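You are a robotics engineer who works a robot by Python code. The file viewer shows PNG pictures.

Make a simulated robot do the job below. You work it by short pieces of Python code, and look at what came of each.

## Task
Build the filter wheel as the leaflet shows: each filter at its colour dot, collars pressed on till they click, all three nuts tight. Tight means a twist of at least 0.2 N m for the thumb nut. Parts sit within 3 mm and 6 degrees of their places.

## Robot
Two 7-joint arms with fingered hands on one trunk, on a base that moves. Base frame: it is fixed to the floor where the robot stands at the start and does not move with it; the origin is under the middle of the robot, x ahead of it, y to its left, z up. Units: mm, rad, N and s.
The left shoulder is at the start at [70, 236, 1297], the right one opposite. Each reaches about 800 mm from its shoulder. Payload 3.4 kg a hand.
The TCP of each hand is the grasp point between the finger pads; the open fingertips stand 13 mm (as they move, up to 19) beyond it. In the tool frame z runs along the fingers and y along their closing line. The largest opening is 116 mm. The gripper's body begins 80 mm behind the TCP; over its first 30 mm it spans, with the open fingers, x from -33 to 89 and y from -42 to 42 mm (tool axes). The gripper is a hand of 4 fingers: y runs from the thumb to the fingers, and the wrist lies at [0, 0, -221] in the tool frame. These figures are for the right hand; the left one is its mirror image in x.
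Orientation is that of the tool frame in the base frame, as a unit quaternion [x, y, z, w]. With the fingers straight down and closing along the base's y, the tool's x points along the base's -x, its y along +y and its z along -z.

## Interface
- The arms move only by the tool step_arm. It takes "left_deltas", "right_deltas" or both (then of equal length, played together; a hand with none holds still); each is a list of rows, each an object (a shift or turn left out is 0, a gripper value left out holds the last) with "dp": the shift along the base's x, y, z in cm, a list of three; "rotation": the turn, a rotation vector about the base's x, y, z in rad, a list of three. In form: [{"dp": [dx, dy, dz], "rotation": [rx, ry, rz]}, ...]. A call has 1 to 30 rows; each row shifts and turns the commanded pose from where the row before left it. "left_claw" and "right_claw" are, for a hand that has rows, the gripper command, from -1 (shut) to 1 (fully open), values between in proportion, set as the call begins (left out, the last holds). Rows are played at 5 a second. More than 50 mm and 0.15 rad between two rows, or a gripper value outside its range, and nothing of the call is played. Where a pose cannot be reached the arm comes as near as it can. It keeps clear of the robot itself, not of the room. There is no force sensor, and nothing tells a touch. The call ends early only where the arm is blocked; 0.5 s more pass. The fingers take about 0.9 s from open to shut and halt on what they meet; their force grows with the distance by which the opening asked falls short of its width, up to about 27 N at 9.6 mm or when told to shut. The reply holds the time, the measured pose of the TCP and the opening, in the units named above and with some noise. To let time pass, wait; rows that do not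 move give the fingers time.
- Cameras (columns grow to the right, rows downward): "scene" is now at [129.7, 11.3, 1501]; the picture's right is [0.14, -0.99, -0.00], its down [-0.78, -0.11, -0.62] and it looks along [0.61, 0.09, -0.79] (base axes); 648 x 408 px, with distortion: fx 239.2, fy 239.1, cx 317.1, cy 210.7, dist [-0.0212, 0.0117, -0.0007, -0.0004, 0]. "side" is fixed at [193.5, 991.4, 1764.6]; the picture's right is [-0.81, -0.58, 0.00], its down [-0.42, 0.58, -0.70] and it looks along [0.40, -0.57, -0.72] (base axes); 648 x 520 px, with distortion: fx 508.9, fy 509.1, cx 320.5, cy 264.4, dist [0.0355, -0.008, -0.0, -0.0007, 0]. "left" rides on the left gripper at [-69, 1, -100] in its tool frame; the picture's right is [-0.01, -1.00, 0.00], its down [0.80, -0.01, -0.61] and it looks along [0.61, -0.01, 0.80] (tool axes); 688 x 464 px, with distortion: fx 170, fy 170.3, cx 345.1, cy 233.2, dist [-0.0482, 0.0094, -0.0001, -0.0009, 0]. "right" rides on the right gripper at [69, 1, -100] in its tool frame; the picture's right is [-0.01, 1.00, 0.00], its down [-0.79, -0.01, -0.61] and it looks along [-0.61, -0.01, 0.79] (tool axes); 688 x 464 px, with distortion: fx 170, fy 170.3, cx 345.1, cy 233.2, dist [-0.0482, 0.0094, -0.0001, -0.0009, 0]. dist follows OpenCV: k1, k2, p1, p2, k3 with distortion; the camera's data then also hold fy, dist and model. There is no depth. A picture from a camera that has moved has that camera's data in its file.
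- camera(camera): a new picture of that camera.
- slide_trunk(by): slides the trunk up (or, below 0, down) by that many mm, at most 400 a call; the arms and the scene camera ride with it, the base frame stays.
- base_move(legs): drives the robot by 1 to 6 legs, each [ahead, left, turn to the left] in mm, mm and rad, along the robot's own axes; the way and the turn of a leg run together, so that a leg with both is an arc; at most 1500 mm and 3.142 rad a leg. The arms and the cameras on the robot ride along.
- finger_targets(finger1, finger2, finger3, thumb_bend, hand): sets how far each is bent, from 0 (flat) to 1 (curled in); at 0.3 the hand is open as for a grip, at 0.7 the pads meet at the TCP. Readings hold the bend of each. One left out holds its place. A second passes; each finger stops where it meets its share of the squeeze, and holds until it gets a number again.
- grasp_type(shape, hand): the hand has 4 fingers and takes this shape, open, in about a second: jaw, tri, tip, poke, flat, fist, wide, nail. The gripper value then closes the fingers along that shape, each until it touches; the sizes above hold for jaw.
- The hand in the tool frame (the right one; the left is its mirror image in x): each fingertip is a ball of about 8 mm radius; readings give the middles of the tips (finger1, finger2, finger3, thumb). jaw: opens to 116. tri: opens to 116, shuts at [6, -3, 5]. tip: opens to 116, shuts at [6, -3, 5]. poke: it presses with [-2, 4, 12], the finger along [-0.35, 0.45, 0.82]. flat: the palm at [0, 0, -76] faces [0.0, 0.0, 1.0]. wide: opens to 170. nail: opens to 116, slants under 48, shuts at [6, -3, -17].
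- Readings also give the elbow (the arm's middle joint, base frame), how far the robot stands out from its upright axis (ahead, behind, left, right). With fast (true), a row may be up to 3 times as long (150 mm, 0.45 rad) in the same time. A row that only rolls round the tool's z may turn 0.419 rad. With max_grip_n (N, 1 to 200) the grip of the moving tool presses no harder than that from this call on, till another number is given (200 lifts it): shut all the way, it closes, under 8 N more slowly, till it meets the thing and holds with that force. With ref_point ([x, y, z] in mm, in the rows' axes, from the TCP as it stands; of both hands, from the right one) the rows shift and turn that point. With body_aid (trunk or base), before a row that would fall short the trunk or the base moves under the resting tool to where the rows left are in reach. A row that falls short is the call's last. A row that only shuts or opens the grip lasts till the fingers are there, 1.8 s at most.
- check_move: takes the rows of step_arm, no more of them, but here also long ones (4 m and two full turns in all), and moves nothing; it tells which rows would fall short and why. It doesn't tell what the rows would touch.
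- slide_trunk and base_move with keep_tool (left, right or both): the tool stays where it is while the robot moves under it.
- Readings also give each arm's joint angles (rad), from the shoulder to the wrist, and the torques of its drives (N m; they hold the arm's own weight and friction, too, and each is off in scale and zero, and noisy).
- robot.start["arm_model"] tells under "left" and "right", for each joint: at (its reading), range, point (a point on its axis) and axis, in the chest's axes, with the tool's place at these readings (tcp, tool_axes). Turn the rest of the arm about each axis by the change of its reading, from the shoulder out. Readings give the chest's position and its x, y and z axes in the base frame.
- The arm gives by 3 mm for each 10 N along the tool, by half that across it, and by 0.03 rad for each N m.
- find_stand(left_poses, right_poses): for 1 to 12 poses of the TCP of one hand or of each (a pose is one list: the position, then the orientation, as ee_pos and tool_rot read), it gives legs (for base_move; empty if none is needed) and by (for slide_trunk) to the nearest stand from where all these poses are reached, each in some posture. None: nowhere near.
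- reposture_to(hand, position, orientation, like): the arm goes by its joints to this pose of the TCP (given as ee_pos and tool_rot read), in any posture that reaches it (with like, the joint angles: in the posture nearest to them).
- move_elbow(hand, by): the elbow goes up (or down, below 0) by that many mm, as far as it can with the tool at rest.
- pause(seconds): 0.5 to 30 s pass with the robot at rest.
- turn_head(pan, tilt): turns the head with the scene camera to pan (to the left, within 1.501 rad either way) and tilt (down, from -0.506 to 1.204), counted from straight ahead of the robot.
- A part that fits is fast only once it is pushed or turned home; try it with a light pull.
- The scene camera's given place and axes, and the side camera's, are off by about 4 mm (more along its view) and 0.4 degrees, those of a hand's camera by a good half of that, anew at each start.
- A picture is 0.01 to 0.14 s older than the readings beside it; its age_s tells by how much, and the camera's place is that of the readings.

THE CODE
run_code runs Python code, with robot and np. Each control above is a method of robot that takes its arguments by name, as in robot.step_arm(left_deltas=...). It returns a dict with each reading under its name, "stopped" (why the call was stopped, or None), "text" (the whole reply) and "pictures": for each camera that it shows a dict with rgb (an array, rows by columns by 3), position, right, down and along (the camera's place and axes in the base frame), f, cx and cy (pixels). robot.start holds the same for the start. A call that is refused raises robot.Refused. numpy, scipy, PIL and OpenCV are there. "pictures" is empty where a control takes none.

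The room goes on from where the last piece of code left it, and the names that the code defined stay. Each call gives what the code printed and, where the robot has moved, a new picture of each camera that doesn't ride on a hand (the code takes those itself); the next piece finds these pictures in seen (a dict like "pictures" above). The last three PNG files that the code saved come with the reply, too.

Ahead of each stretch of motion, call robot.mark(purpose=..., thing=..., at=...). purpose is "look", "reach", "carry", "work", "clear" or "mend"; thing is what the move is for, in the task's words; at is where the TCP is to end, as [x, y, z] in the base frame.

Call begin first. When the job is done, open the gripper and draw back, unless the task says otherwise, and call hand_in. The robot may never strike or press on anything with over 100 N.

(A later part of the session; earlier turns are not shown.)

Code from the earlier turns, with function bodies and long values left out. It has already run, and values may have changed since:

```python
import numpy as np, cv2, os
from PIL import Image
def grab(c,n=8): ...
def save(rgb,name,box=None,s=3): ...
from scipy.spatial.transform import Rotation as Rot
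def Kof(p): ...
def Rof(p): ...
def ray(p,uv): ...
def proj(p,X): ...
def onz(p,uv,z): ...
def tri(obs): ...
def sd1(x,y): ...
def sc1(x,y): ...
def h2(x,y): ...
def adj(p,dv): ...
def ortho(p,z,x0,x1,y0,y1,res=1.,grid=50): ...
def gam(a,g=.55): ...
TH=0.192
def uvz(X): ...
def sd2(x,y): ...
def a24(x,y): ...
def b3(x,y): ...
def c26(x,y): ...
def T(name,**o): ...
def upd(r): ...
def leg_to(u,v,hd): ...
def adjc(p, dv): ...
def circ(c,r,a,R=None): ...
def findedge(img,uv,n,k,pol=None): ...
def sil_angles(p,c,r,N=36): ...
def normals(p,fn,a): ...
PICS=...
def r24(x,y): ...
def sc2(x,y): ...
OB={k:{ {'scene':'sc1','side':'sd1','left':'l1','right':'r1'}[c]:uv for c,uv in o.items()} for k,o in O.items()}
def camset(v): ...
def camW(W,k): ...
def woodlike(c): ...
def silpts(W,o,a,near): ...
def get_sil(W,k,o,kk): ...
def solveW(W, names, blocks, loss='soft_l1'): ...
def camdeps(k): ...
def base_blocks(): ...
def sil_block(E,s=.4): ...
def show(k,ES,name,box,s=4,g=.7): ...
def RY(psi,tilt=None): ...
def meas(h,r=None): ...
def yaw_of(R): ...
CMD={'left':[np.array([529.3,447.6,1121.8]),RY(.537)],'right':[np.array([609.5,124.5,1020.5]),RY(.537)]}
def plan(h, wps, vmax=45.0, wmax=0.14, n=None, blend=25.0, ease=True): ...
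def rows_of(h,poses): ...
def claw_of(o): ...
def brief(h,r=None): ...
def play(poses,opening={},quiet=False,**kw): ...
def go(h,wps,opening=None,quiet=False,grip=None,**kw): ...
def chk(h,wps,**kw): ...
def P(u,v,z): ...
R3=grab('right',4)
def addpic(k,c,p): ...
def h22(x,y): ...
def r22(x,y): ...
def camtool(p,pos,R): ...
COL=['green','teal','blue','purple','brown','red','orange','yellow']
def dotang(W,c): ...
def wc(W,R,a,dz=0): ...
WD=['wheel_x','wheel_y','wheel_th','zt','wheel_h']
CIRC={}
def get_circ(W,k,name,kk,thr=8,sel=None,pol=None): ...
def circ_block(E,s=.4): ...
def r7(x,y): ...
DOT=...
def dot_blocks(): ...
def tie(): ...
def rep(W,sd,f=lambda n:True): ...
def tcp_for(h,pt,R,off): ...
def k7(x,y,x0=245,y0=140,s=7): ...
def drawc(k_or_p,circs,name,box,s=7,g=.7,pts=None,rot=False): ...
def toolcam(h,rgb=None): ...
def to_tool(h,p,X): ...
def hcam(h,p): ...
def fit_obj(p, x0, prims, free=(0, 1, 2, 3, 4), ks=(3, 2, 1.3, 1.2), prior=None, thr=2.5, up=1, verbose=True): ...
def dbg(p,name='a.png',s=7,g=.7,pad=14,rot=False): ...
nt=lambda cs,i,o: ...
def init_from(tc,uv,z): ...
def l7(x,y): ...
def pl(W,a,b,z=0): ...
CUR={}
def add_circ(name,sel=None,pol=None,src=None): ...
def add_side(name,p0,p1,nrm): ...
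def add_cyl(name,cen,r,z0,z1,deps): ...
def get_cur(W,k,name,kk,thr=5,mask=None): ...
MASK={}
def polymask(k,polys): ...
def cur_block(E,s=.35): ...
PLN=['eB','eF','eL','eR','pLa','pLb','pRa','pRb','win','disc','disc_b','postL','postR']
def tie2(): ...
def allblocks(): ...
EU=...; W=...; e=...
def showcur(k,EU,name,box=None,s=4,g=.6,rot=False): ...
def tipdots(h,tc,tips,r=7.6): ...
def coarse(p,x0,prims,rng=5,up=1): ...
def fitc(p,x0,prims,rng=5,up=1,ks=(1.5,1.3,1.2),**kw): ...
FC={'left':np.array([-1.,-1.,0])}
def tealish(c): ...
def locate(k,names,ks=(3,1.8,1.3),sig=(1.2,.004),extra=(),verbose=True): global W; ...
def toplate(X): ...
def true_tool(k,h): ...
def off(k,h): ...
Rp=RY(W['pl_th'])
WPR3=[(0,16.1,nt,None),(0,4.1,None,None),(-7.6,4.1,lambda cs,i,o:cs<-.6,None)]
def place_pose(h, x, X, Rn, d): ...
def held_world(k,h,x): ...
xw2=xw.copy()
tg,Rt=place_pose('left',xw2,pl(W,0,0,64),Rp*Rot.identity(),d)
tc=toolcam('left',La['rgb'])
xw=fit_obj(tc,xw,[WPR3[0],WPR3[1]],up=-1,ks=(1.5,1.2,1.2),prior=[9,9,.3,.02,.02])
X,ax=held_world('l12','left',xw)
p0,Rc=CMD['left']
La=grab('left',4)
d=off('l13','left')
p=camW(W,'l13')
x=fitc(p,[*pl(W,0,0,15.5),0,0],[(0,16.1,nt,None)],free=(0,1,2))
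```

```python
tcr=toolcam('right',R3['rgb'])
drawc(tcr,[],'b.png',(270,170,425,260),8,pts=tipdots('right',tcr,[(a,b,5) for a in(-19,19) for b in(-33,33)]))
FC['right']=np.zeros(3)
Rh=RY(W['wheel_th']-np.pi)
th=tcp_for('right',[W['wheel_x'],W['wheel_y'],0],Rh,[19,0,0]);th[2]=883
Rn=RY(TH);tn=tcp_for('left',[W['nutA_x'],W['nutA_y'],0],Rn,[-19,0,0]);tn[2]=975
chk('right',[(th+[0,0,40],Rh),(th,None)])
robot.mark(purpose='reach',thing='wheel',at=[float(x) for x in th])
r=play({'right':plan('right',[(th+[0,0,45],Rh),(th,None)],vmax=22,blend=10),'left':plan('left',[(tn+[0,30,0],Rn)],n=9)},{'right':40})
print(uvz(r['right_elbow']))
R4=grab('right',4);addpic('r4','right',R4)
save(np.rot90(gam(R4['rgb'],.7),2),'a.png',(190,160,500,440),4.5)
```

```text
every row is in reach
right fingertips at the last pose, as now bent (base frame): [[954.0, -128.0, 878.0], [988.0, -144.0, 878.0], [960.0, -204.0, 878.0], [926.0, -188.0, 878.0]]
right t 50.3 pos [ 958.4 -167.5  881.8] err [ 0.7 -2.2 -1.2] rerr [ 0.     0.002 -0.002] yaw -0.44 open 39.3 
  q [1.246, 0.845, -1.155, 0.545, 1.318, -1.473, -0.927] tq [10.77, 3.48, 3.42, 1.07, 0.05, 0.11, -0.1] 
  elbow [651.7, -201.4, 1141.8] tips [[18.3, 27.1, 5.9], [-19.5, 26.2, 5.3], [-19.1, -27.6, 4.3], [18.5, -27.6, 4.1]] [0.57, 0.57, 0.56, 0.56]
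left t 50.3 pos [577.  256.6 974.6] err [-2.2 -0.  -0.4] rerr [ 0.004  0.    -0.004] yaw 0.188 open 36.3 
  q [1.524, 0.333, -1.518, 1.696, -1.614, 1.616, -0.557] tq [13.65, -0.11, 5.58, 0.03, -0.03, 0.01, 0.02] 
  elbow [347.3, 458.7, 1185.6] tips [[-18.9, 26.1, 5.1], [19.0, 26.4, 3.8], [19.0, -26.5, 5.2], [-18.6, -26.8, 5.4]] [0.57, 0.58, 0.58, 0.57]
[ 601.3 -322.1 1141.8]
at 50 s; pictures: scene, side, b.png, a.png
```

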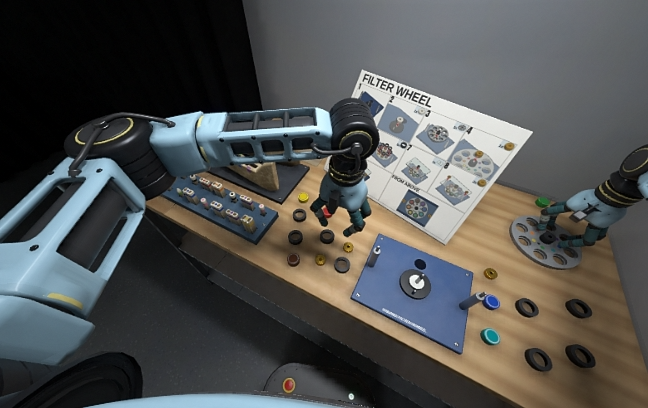

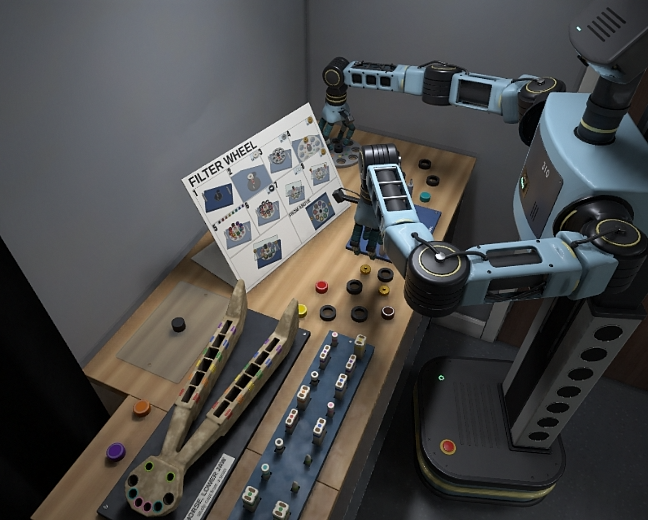

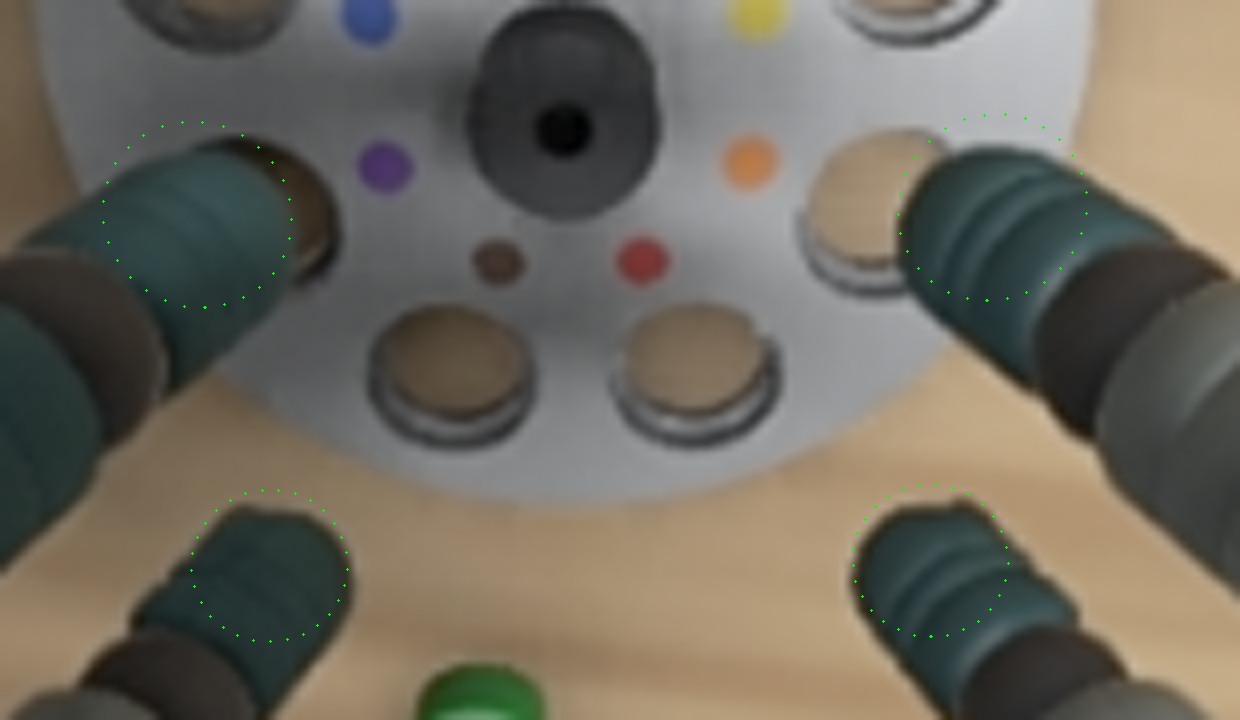

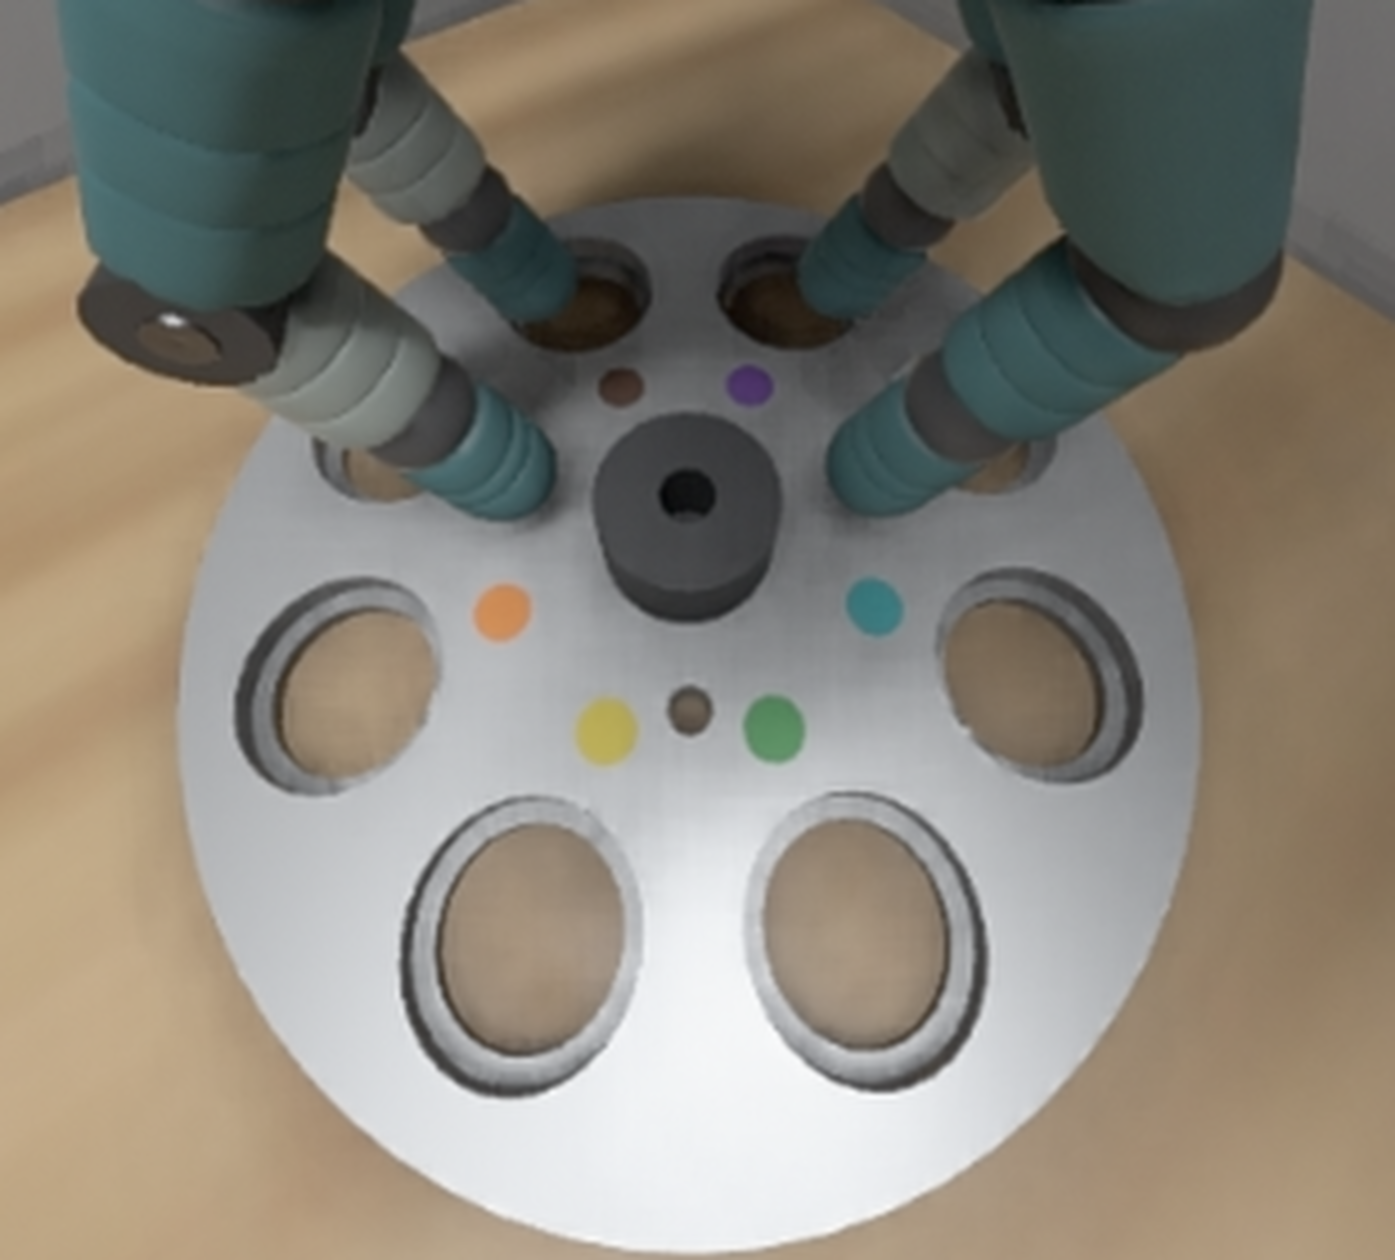

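```python
FC['right']=np.array([-2.,0,-.5])
def r45(x,y): return (687-(190+(x+.5)/4.5-.5),463-(160+(y+.5)/4.5-.5))
DOT['r4']={c:r45(*uv) for c,uv in dict(brown=(621,386),purple=(750,385),teal=(874,606),green=(774,729),yellow=(606,732),orange=(502,611)).items()}
OB['hub']['r4']=r45(687,493)
W.update(hub_h=16.,hub_ri=4.2,seat_d=4.,seat_ri=12.5)
CIRC['hub']=(lambda W:(wc(W,0,0,W['hub_h']),W['hub_r']),WD+['hub_h','hub_r']);CIRC['hubhole']=(lambda W:(wc(W,0,0,W['hub_h']),W['hub_ri']),WD+['hub_h','hub_ri'])
CIRC['hubbase']=(lambda W:(wc(W,0,0,0),W['hub_r']),WD+['hub_r']);CIRC['rim']=(lambda W:(wc(W,0,0,0),W['wheel_r']),WD+['wheel_r'])
for c in COL:
    CIRC['led_'+c]=(lambda W,c=c:(wc(W,W['seat_R'],dotang(W,c),-W['seat_d']),W['seat_r']),WD+['seat_R','seat_r','seat_d'])
    CIRC['thr_'+c]=(lambda W,c=c:(wc(W,W['seat_R'],dotang(W,c),-W['seat_d']),W['seat_ri']),WD+['seat_R','seat_ri','seat_d'])
    add_circ('dot_'+c);CUR['dot_'+c]['teal']=True
    add_circ('seat_'+c,sel=lambda cs,i,o:cs<-.35,pol=(1,1,1));add_circ('led_'+c,sel=lambda cs,i,o:cs<-.5,pol=(-1,-1,-1));add_circ('thr_'+c,sel=lambda cs,i,o:cs<-.5,pol=(1,1,1))
add_circ('hub',sel=lambda cs,i,o:cs<0.1);add_circ('hubhole');add_circ('hubbase',sel=lambda cs,i,o:cs>.4);add_circ('rim');add_circ('pinhole')
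W,sd,cost=solveW(W,[n for n in W if not n.startswith(('n_l9','n_l1'))],allblocks())
polymask('r4',[[(170,215),(310,185),(310,255),(300,463),(120,463)],[(375,185),(500,215),(560,463),(380,463)]])
WN=['dot_'+c for c in COL]+['hub','hubhole','hubbase','rim','pinhole']+[a+c for a in('seat_','led_','thr_') for c in('green','yellow','orange','teal')]
EU0=list(EU)
FIX=('n_l9','n_l10','n_l11','n_l12','n_l13')
for kk in(1.6,1.2):
    E4=[e for n in WN if (e:=get_cur(W,'r4',n,kk))]
    EU=EU0+E4
    W,sd,cost=solveW(W,[n for n in W if not n.startswith(FIX)],allblocks())
rep(W,sd,lambda n:n.startswith(('zt','m_r','m_l','n_r4','wheel','seat','dot','hub','pin','pl_')))
showcur('r4',E4,'a.png',s=5,rot=True)
p=camW(W,'r4');print('hub top in tool',to_tool('right',p,wc(W,0,0,W['hub_h']))-FC['right'],'wheel top',to_tool('right',p,wc(W,0,0,0))-FC['right']);off('r4','right')
```

```text
zt 852.1 ±1.4 | wheel_r 78.8 ±0.21 | wheel_h 10.4 ±0.38 | wheel_x 940.1 ±0.98 | wheel_y -157.0 ±0.92 | m_left0 1.0359 ±0.72 | m_left1 1.4861 ±0.98 | m_left2 0.318 ±1.2 | m_left3 0.0009 ±0.00089 | m_left4 -0.002 ±0.0016 | m_left5 -0.0019 ±0.0016 | m_right0 0.5143 ±0.82 | m_right1 0.1253 ±1 | m_right2 1.1842 ±1.2 | m_right3 -0.0053 ±0.0016 | m_right4 0.0015 ±0.0017 | m_right5 0.0003 ±0.0019 | wheel_th 2.7052 ±0.0027 | dot_R 31.0 ±0.088 | dot_r 4.3 ±0.024 | seat_R 55.8 ±0.15 | seat_r 15.1 ±0.049 | hub_r 13.9 ±0.06 | hub_h 15.9 ±0.16 | pin_R 26.0 ±0.1 | pinhole_r 3.2 ±0.052 | pl_x 613.0 ±0.73 | pl_y 57.3 ±0.71 | pl_th 0.1968 ±0.0013 | pl_z 862.7 ±1.4 | pl_a 94.7 ±0.12 | pl_b 117.6 ±0.15 | pin_h 22.9 ±0.79 | pin_r 2.5 ±1e+03 | n_r40 0.2365 ±0.76 | n_r41 -0.2238 ±0.66 | n_r42 0.7801 ±0.66 | n_r43 0.0014 ±0.0018 | n_r44 -0.0001 ±0.0018 | n_r45 0.0012 ±0.0019 | hub_ri 4.2 ±0.058 | seat_d 5.7 ±0.079 | seat_ri 12.3 ±0.05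 | 
{'dot_green': (22, -0.09), 'dot_teal': (19, -0.03), 'dot_blue': (6, -0.38), 'dot_purple': (15, -0.06), 'dot_brown': (14, 0.06), 'dot_orange': (19, -0.01), 'dot_yellow': (22, -0.01), 'hub': (33, -0.02), 'hubhole': (18, 0.01), 'hubbase': (21, 0.01), 'rim': (48, 0.01), 'pinhole': (16, -0.05), 'seat_green': (27, 0.11), 'seat_yellow': (27, 0.05), 'seat_orange': (27, 0.03), 'seat_teal': (27, -0.03), 'led_green': (24, -0.0), 'led_yellow': (23, -0.11), 'led_orange': (24, -0.01), 'led_teal': (23, -0.03), 'thr_green': (24, -0.02), 'thr_yellow': (23, -0.08), 'thr_orange': (19, 0.12), 'thr_teal': (19, 0.05)}
hub top in tool [22.82104551  1.00488761  5.37333139] wheel top [22.8000199   0.99947257 21.25069968]
 tool in plate [ 296.69 -288.51   21.  ] true-cmd [ 2.64 -2.26  0.75] rot [ 0.0009  0.0011 -0.0034]
at 50 s; pictures: a.png
```

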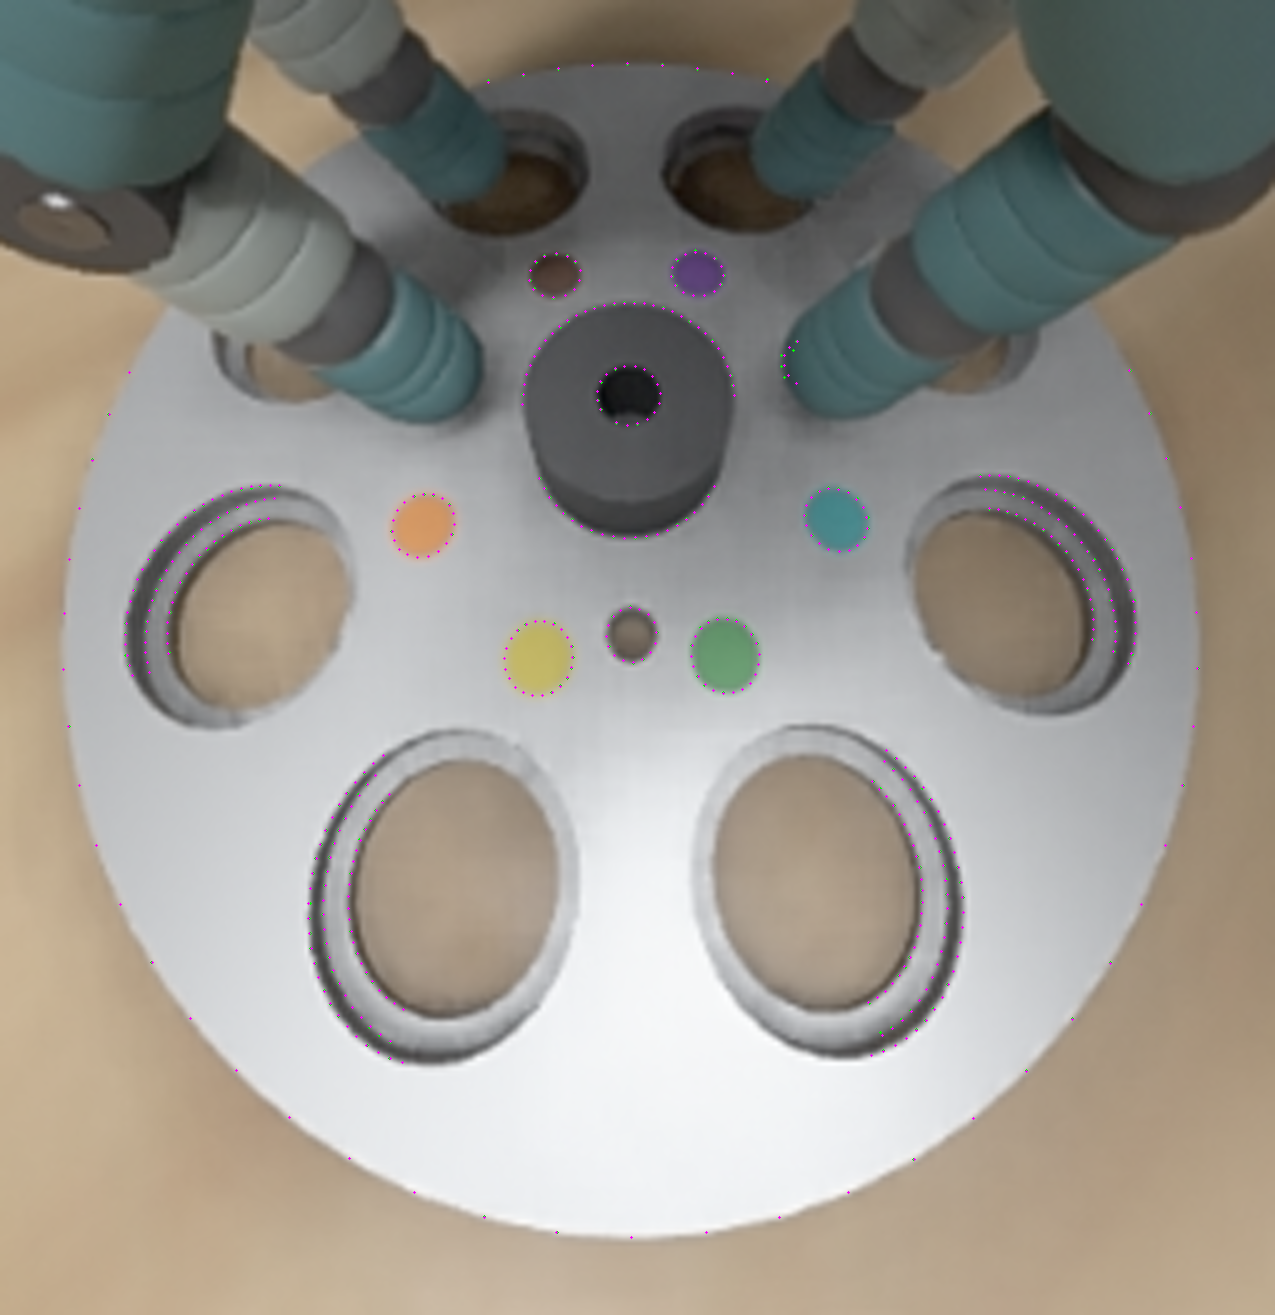

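```python
p0,Rc=CMD['right'];p1=p0+Rc.apply([3.8,1.0,6.5])
r=play({'right':[(p0+Rc.apply([3,.8,3]),Rc),(p1,Rc)]},quiet=True)
r=play({'right':[(p1,Rc)]},{'right':0},max_grip_n=18)
def wheel_prims():
    pr=[(0,W['dot_r'],None,None,(W['dot_R']*np.cos(np.pi/8+i*np.pi/4),W['dot_R']*np.sin(np.pi/8+i*np.pi/4))) for i in(0,1,6,7,3,4)]
    pr+=[(0,W['pinhole_r'],None,None,(W['pin_R'],0)),(0,W['wheel_r'],lambda cs,i,o:nt(cs,i,o)&((cs>-.2)|(cs<-.93)),None),(W['hub_h'],W['hub_ri'],None,None),(W['hub_h'],W['hub_r'],lambda cs,i,o:cs<-.6,None),(0,W['hub_r'],lambda cs,i,o:cs>.5,None)]
    return pr
def fit_wheel(pic,x0):
    tc=toolcam('right',pic['rgb']);x=fitc(tc,x0,wheel_prims(),up=-1,free=range(6),ks=(2.5,1.6,1.2,1.2),thr=4);dbg(tc,'a.png',s=4.5,rot=True);return x
Ra=grab('right',2);xw=fit_wheel(Ra,[17,0,14.3,0,0,0])
robot.mark(purpose='carry',thing='wheel',at=[632,61,903])
r=play({'right':[(p1+[0,0,z],Rc) for z in(2,6,12,16)]})
Rb=grab('right',3);xw=fit_wheel(Rb,xw)
```

```text
right t 52.9 pos [ 955.2 -164.1  875.7] err [ 0.5 -1.3 -0.8] rerr [ 0.     0.002 -0.002] yaw -0.44 open 18.0 
  q [1.223, 0.857, -1.15, 0.576, 1.321, -1.461, -0.908] tq [10.89, 3.32, 3.3, 0.61, -0.02, -0.03, -0.13] 
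  elbow [651.6, -205.2, 1138.5] tips [[18.9, 21.3, 4.6], [-18.7, 8.8, 4.6], [-19.0, -8.9, 4.6], [18.3, -21.6, 4.9]] [0.61, 0.69, 0.69, 0.6]
fit [17.441 -0.099 14.251  0.    -0.003 -0.004] sd [0.015 0.017 0.035 0.001 0.001 0.001] n [31, 29, 29, 31, 26, 26, 23, 93, 32, 31, 32] med px 0.075
right t 54.4 pos [ 954.8 -163.4  891.7] err [ 0.1 -0.6 -0.8] rerr [ 0.002 -0.    -0.004] yaw -0.441 open 2.0 
  q [1.241, 0.885, -1.143, 0.628, 1.314, -1.497, -0.885] tq [11.14, 3.43, 3.67, 1.09, 0.06, -0.03, -0.09] 
  elbow [651.1, -212.0, 1145.4] tips [[18.5, 7.0, 2.5], [-18.5, 5.9, 5.2], [-18.8, -5.5, 4.8], [18.2, -11.9, 3.9]] [0.71, 0.71, 0.71, 0.68]
fit [15.736  1.242 13.937  0.011 -0.008 -0.033] sd [0.06  0.042 0.1   0.002 0.003 0.002] n [7, 12, 20, 11, 16, 12, 15, 19, 13, 11] med px 0.344
at 54 s; pictures: scene, side, a.png
```

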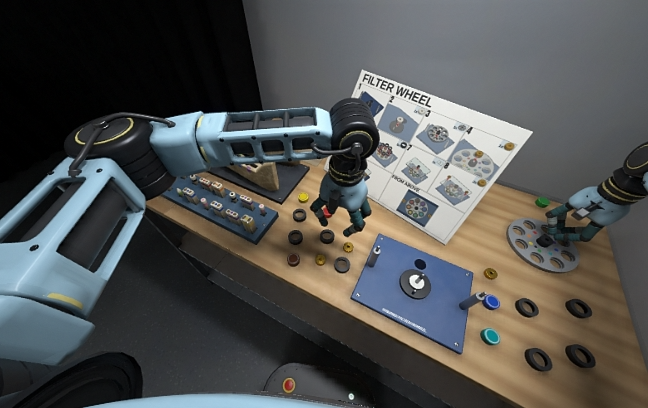

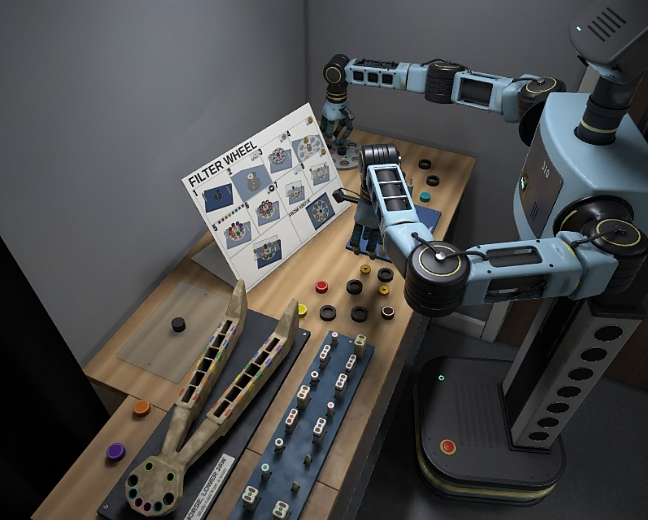

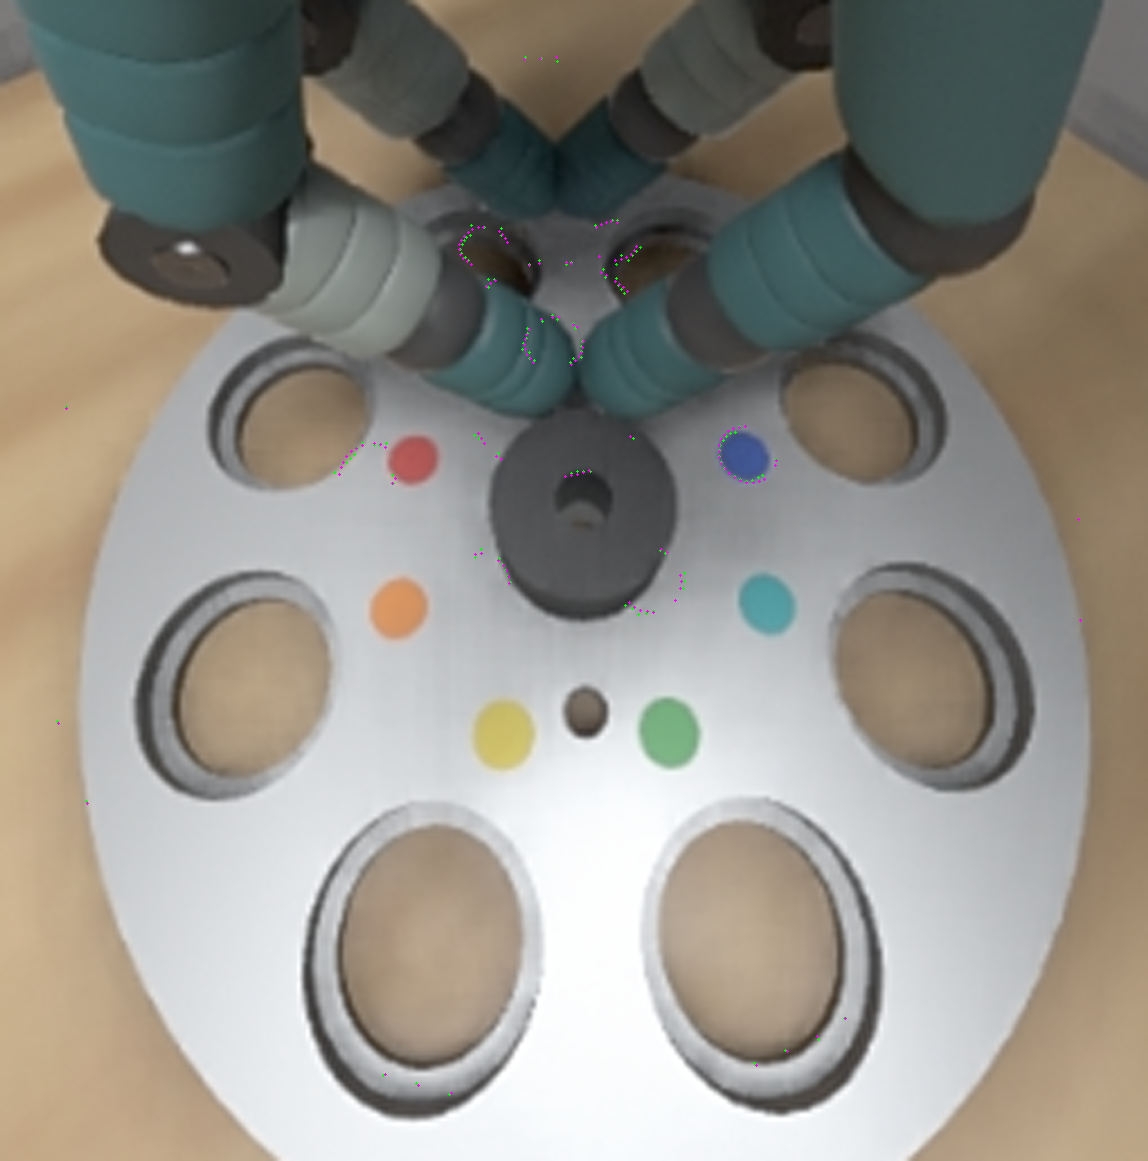

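```python
tc=toolcam('right',Rb['rgb'])
def rr(x,y,x0,y0,s): return (687-(x0+(x+.5)/s-.5),463-(y0+(y+.5)/s-.5))
xw=fitc(tc,[27,0,30.2,0,0,0],wheel_prims(),up=-1,free=range(6),rng=9,ks=(3,2,1.2,1.2),thr=4);dbg(tc,'a.png',s=4.5,rot=True)
save(np.rot90(gam(Ra['rgb'],.7),2),'b.png',(260,190,430,320),8)
```

```text
fit [32.6   -2.727 30.5   -0.    -0.004 -0.   ] sd [0.016 0.022 0.051 0.001 0.001 0.001] n [28, 27, 26, 27, 11, 8, 21, 74, 27, 26, 29] med px 0.09
at 54 s; pictures: a.png, b.png
```

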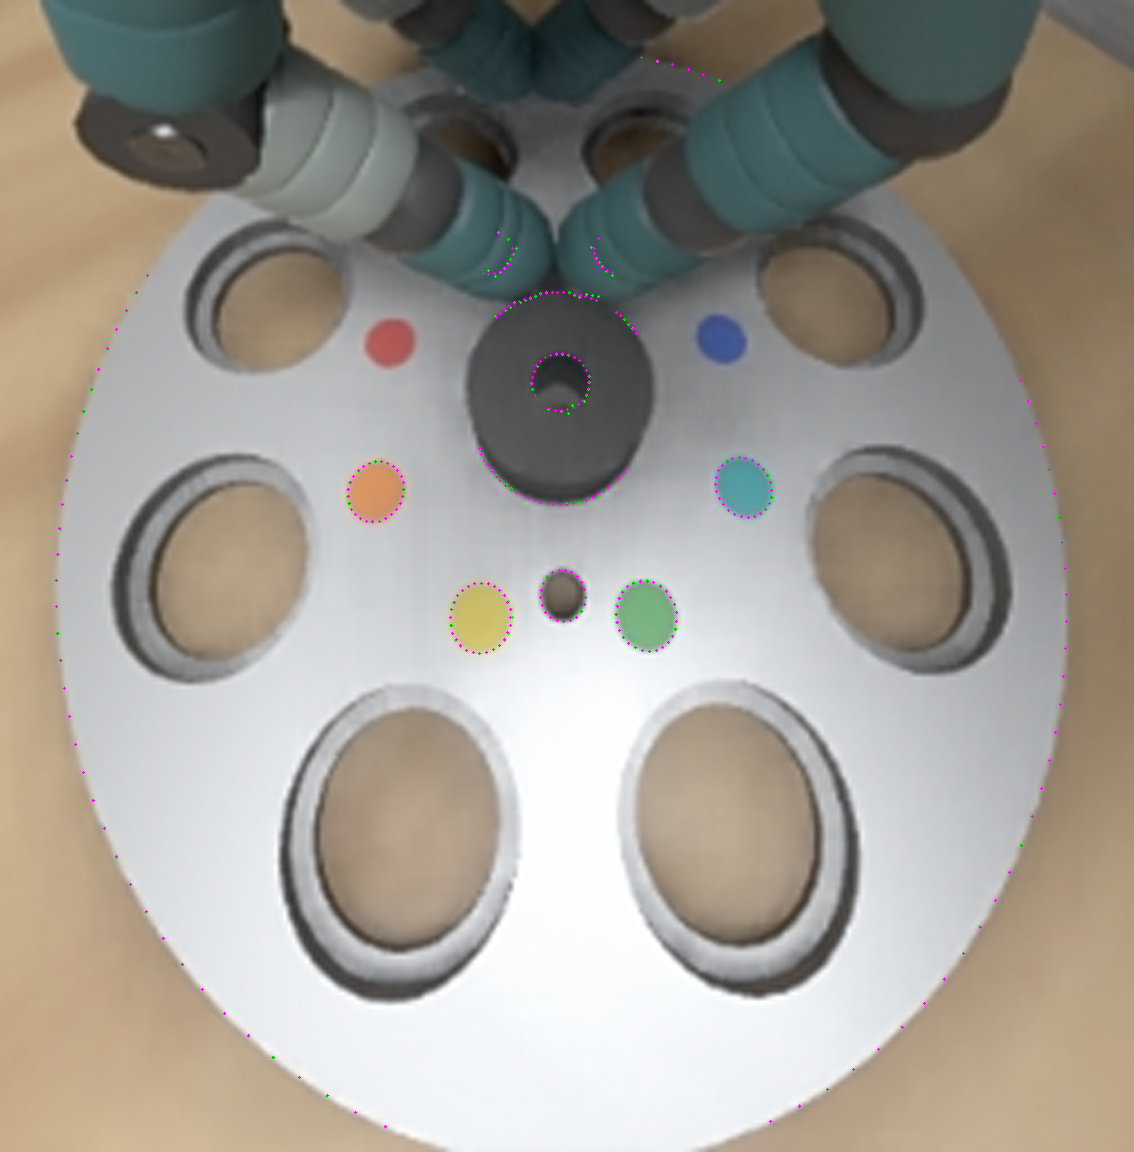

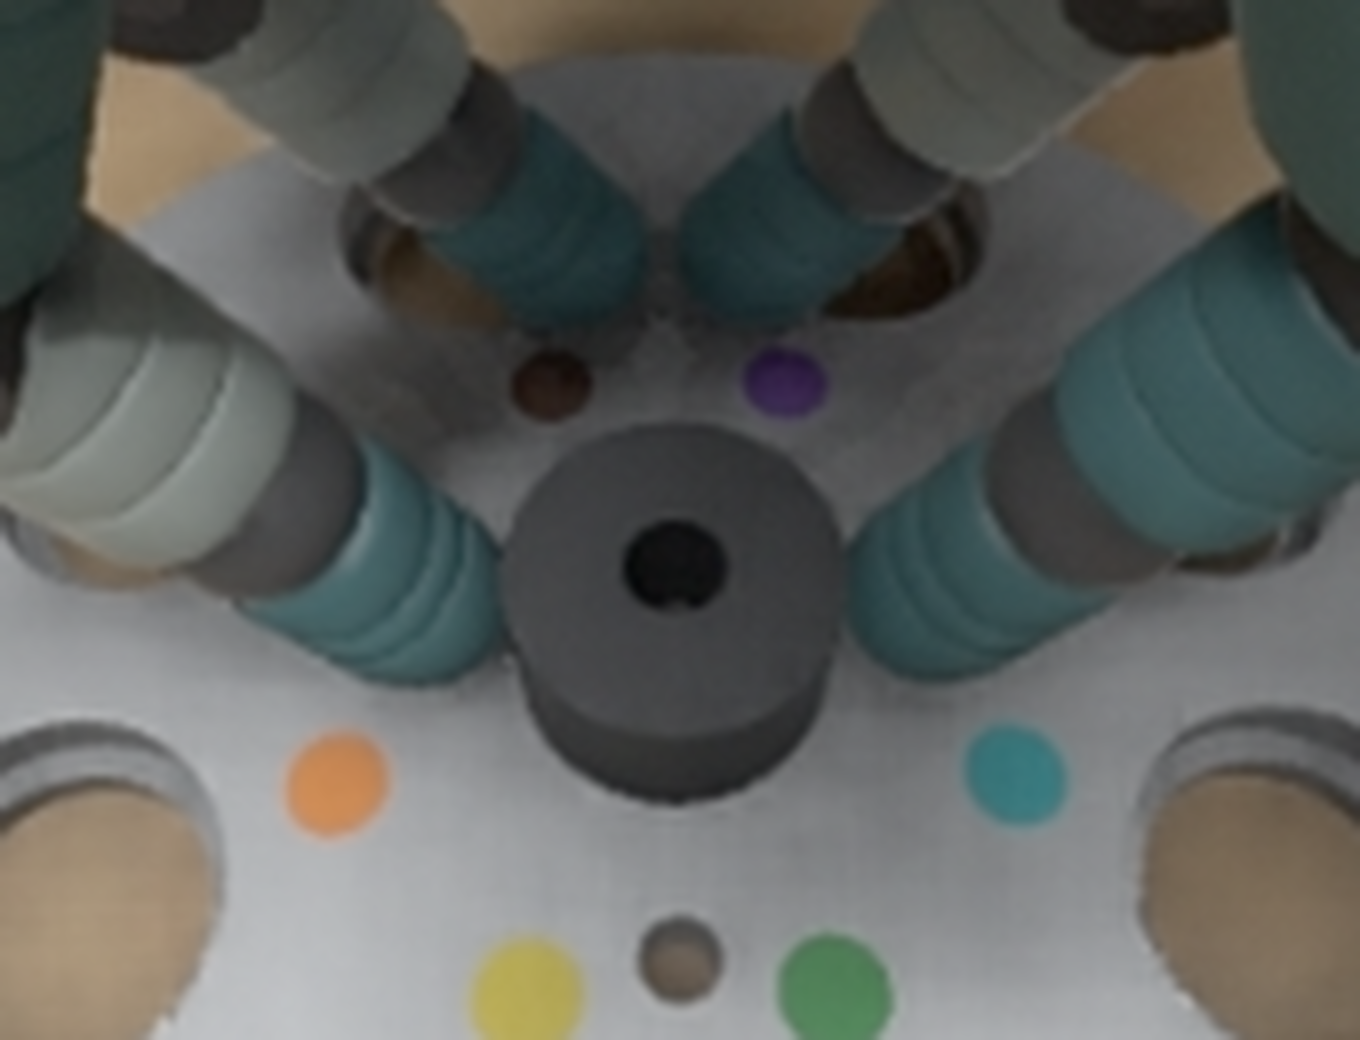

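```python
p0,Rc=CMD['right'];dd=xw[:3]-FC['right']
p1=p0+Rc.apply([dd[0],dd[1],dd[2]-14.6])
robot.mark(purpose='mend',thing='wheel',at=[float(x) for x in p1])
top=p1*[1,1,0]+[0,0,p0[2]+1]
r=play({'right':[(p0+[0,0,1],Rc),(p0*.6+top*.4,Rc),(p0*.15+top*.85,Rc),(top,Rc),(top*.5+p1*.5,Rc),(p1+[0,0,2],Rc),(p1,Rc)]},{'right':24},max_grip_n=200)
Ra=grab('right',2);xw=fit_wheel(Ra,[-2,0,14.1,0,0,0])
```

```text
right t 56.2 pos [ 923.3 -151.1  875.3] err [ 1.1 -0.4 -0.8] rerr [ 0.002  0.002 -0.004] yaw -0.441 open 23.0 
  q [1.127, 1.04, -1.169, 0.974, 1.382, -1.456, -0.695] tq [9.46, 3.65, 5.07, 0.14, 0.02, 0.13, -0.15] 
  elbow [633.6, -254.3, 1140.3] tips [[19.3, 19.3, 2.9], [-19.1, 19.4, 5.5], [-18.9, -20.4, 5.3], [17.6, -20.2, 5.3]] [0.62, 0.62, 0.62, 0.62]
fit [-2.468 -0.038 14.747 -0.    -0.001  0.   ] sd [0.018 0.027 0.036 0.001 0.001 0.001] n [30, 17, 6, 29, 17, 16, 22, 89, 29, 29, 29] med px 0.099
at 56 s; pictures: scene, side, a.png
```

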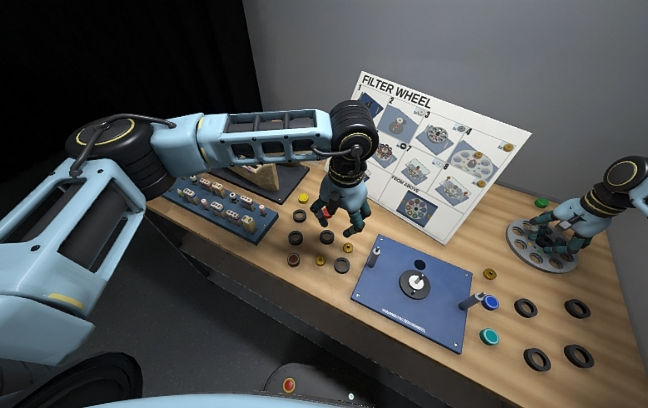

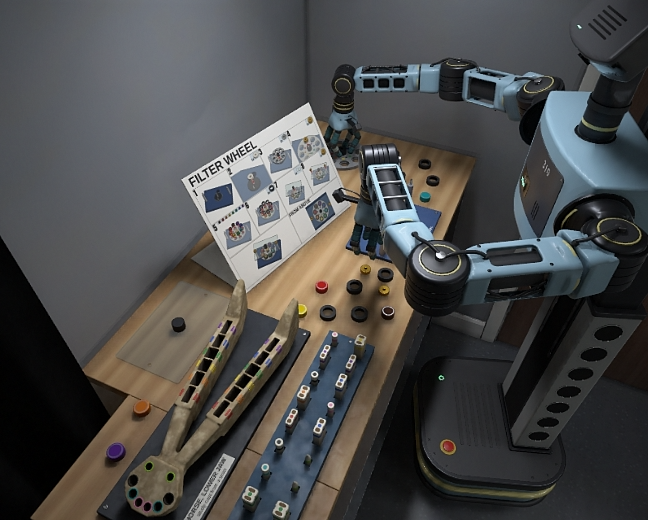

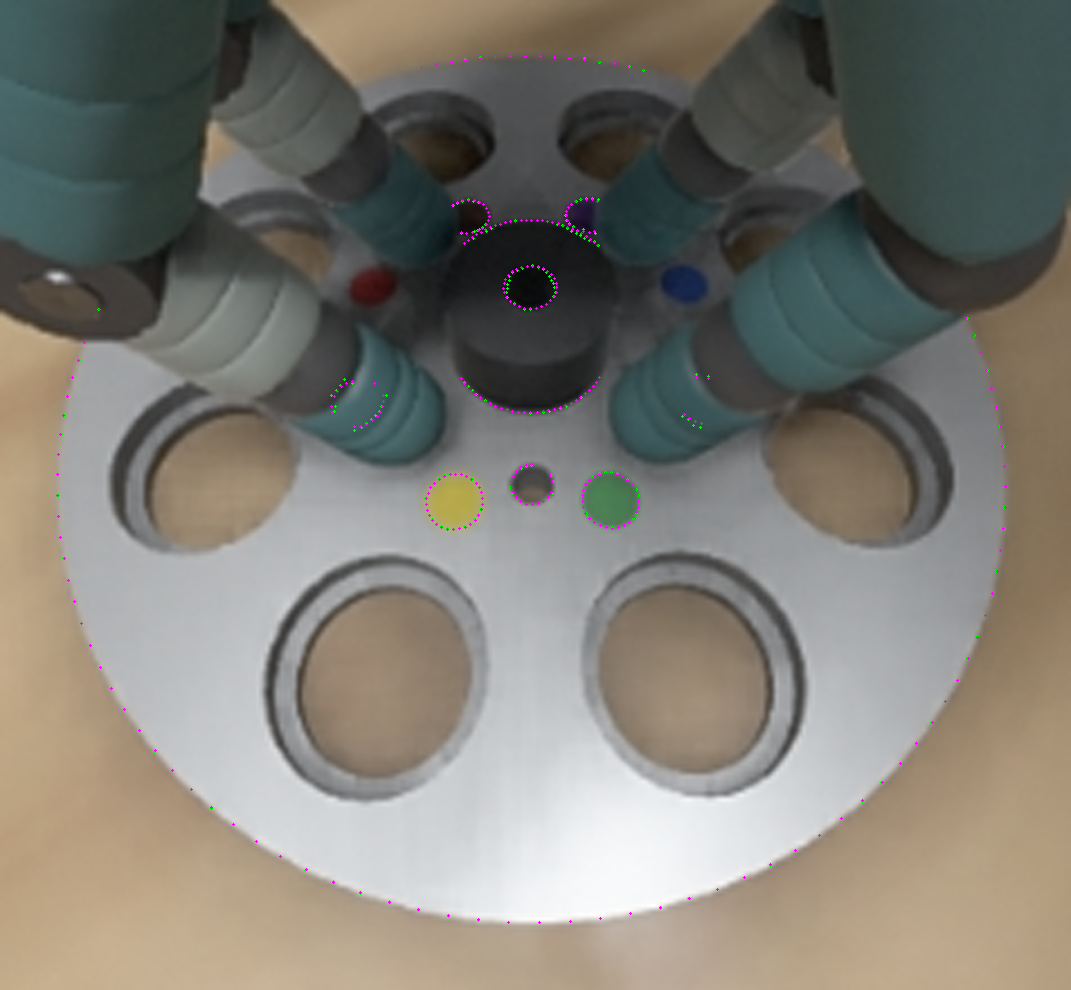

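```python
p0,Rc=CMD['right'];p1=p0+Rc.apply([-.4,0,1.4])
def wheel_prims():
    pr=[(0,W['dot_r'],None,None,(W['dot_R']*np.cos(np.pi/8+i*np.pi/4),W['dot_R']*np.sin(np.pi/8+i*np.pi/4))) for i in(0,7)]
    pr+=[(0,W['seat_r'],lambda cs,i,o:cs<-.3,(1,1,1),(W['seat_R']*np.cos(np.pi/8+i*np.pi/4),W['seat_R']*np.sin(np.pi/8+i*np.pi/4))) for i in(0,7,1,6)]
    pr+=[(0,W['pinhole_r'],None,None,(W['pin_R'],0)),(0,W['wheel_r'],lambda cs,i,o:nt(cs,i,o)&((cs>.05)|(cs<-.96)),None),(W['hub_h'],W['hub_ri'],None,None)]
    return pr
r=play({'right':[(p1,Rc)]*2},quiet=True)
r=play({'right':[(p1,Rc)]*7},{'right':0},max_grip_n=14)
Ra=grab('right',2);xw=fit_wheel(Ra,[-2,0,13.3,0,0,0])
robot.mark(purpose='carry',thing='wheel',at=[613,57,903])
r=play({'right':[(p1+[0,0,z],Rc) for z in(2,6,10)]})
Rb=grab('right',3);xw=fit_wheel(Rb,xw)
```

```text
right t 59.7 pos [ 922.3 -151.2  873.8] err [-0.3 -0.4 -0.9] rerr [-0.    -0.002 -0.   ] yaw -0.438 open 1.5 
  q [1.124, 1.037, -1.169, 0.967, 1.381, -1.452, -0.698] tq [8.68, 3.79, 4.74, 0.86, 0.27, 0.47, -0.09] 
  elbow [636.1, -253.2, 1141.0] tips [[18.8, -0.8, 0.6], [-18.8, 1.4, 2.2], [-18.5, -5.6, 2.7], [17.9, -7.0, 3.3]] [0.75, 0.74, 0.71, 0.69]
fit [-5.916 -0.202 12.473  0.014 -0.03  -0.005] sd [0.059 0.071 0.121 0.003 0.002 0.002] n [24, 19, 4, 6, 8, 15, 26, 8] med px 0.478
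right t 60.9 pos [ 922.1 -150.6  885.5] err [-0.5  0.2  0.8] rerr [ 0.002 -0.    -0.004] yaw -0.441 open 1.5 
  q [1.138, 1.047, -1.162, 0.986, 1.379, -1.473, -0.691] tq [10.06, 3.93, 5.15, 0.55, 0.02, -0.04, -0.13] 
  elbow [630.0, -254.0, 1146.1] tips [[19.6, 0.1, 1.0], [-18.8, 1.4, 2.2], [-18.5, -5.6, 2.7], [17.9, -7.0, 3.3]] [0.75, 0.74, 0.71, 0.69]
fit [-2.848  5.904 11.061  0.035 -0.027 -0.046] sd [0.058 0.082 0.112 0.003 0.002 0.002] n [15, 12, 10, 36, 4, 11, 32, 10] med px 0.328
at 61 s; pictures: scene, side, a.png
```

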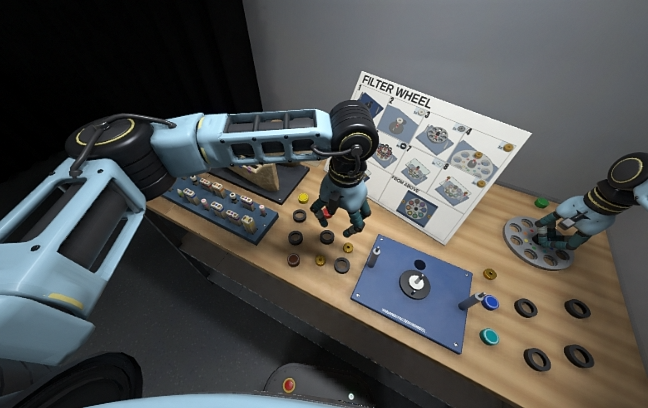

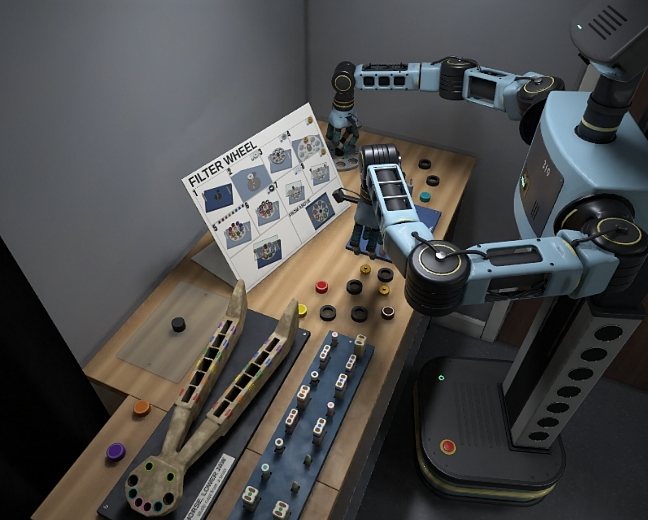

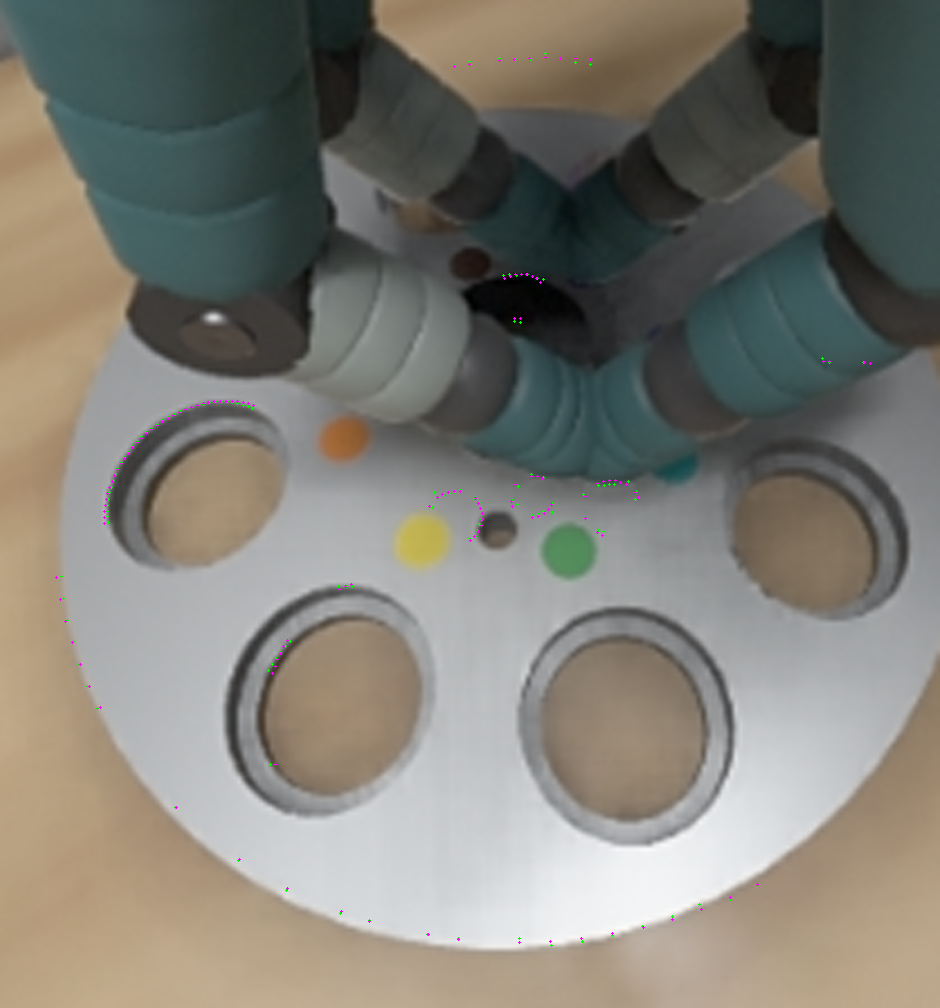

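```python
def mont(items,name,cols=2):
    ims=[]
    for rgb,box,s,rot in items:
        a=gam(rgb,.6)[box[1]:box[3],box[0]:box[2]].astype(np.float32);a=np.clip(cv2.resize(a,None,fx=s,fy=s,interpolation=cv2.INTER_CUBIC),0,255).astype(np.uint8).copy()
        for y in range(box[1]//10*10+10,box[3],10):
            yy=int((y-box[1]+.5)*s);cv2.line(a,(0,yy),(a.shape[1],yy),(255,255,0),1);cv2.putText(a,str(y),(2,yy-2),0,.4,(255,255,0),1)
        ims.append(a)
    h=max(i.shape[0] for i in ims);w=max(i.shape[1] for i in ims);rows=(len(ims)+cols-1)//cols
    o=np.zeros((rows*h,cols*w,3),np.uint8)
    for i,a in enumerate(ims): o[i//cols*h:i//cols*h+a.shape[0],i%cols*w:i%cols*w+a.shape[1]]=a
    Image.fromarray(o).save(name)
bx=(285,170,410,280)
mont([(PICS['l9'][1]['rgb'],bx,6.5,0),(PICS['l11'][1]['rgb'],bx,6.5,0)],'a.png')
mont([(Ra['rgb'],bx,6.5,0),(Rb['rgb'],bx,6.5,0)],'b.png')
tc=toolcam('right',Rb['rgb'])
xw=fitc(tc,[-2,9,23.5,0,0,-.07],wheel_prims(),up=-1,free=range(6),rng=12,ks=(3,2,1.2,1.2),thr=4);dbg(tc,'c.png',s=4,rot=True)
```

```text
fit [-0.526 11.98  20.925 -0.015 -0.092 -0.044] sd [0.054 0.058 0.141 0.003 0.003 0.002] n [5, 28, 28, 7, 11, 11, 13, 24, 17] med px 0.324
at 61 s; pictures: a.png, b.png, c.png
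```

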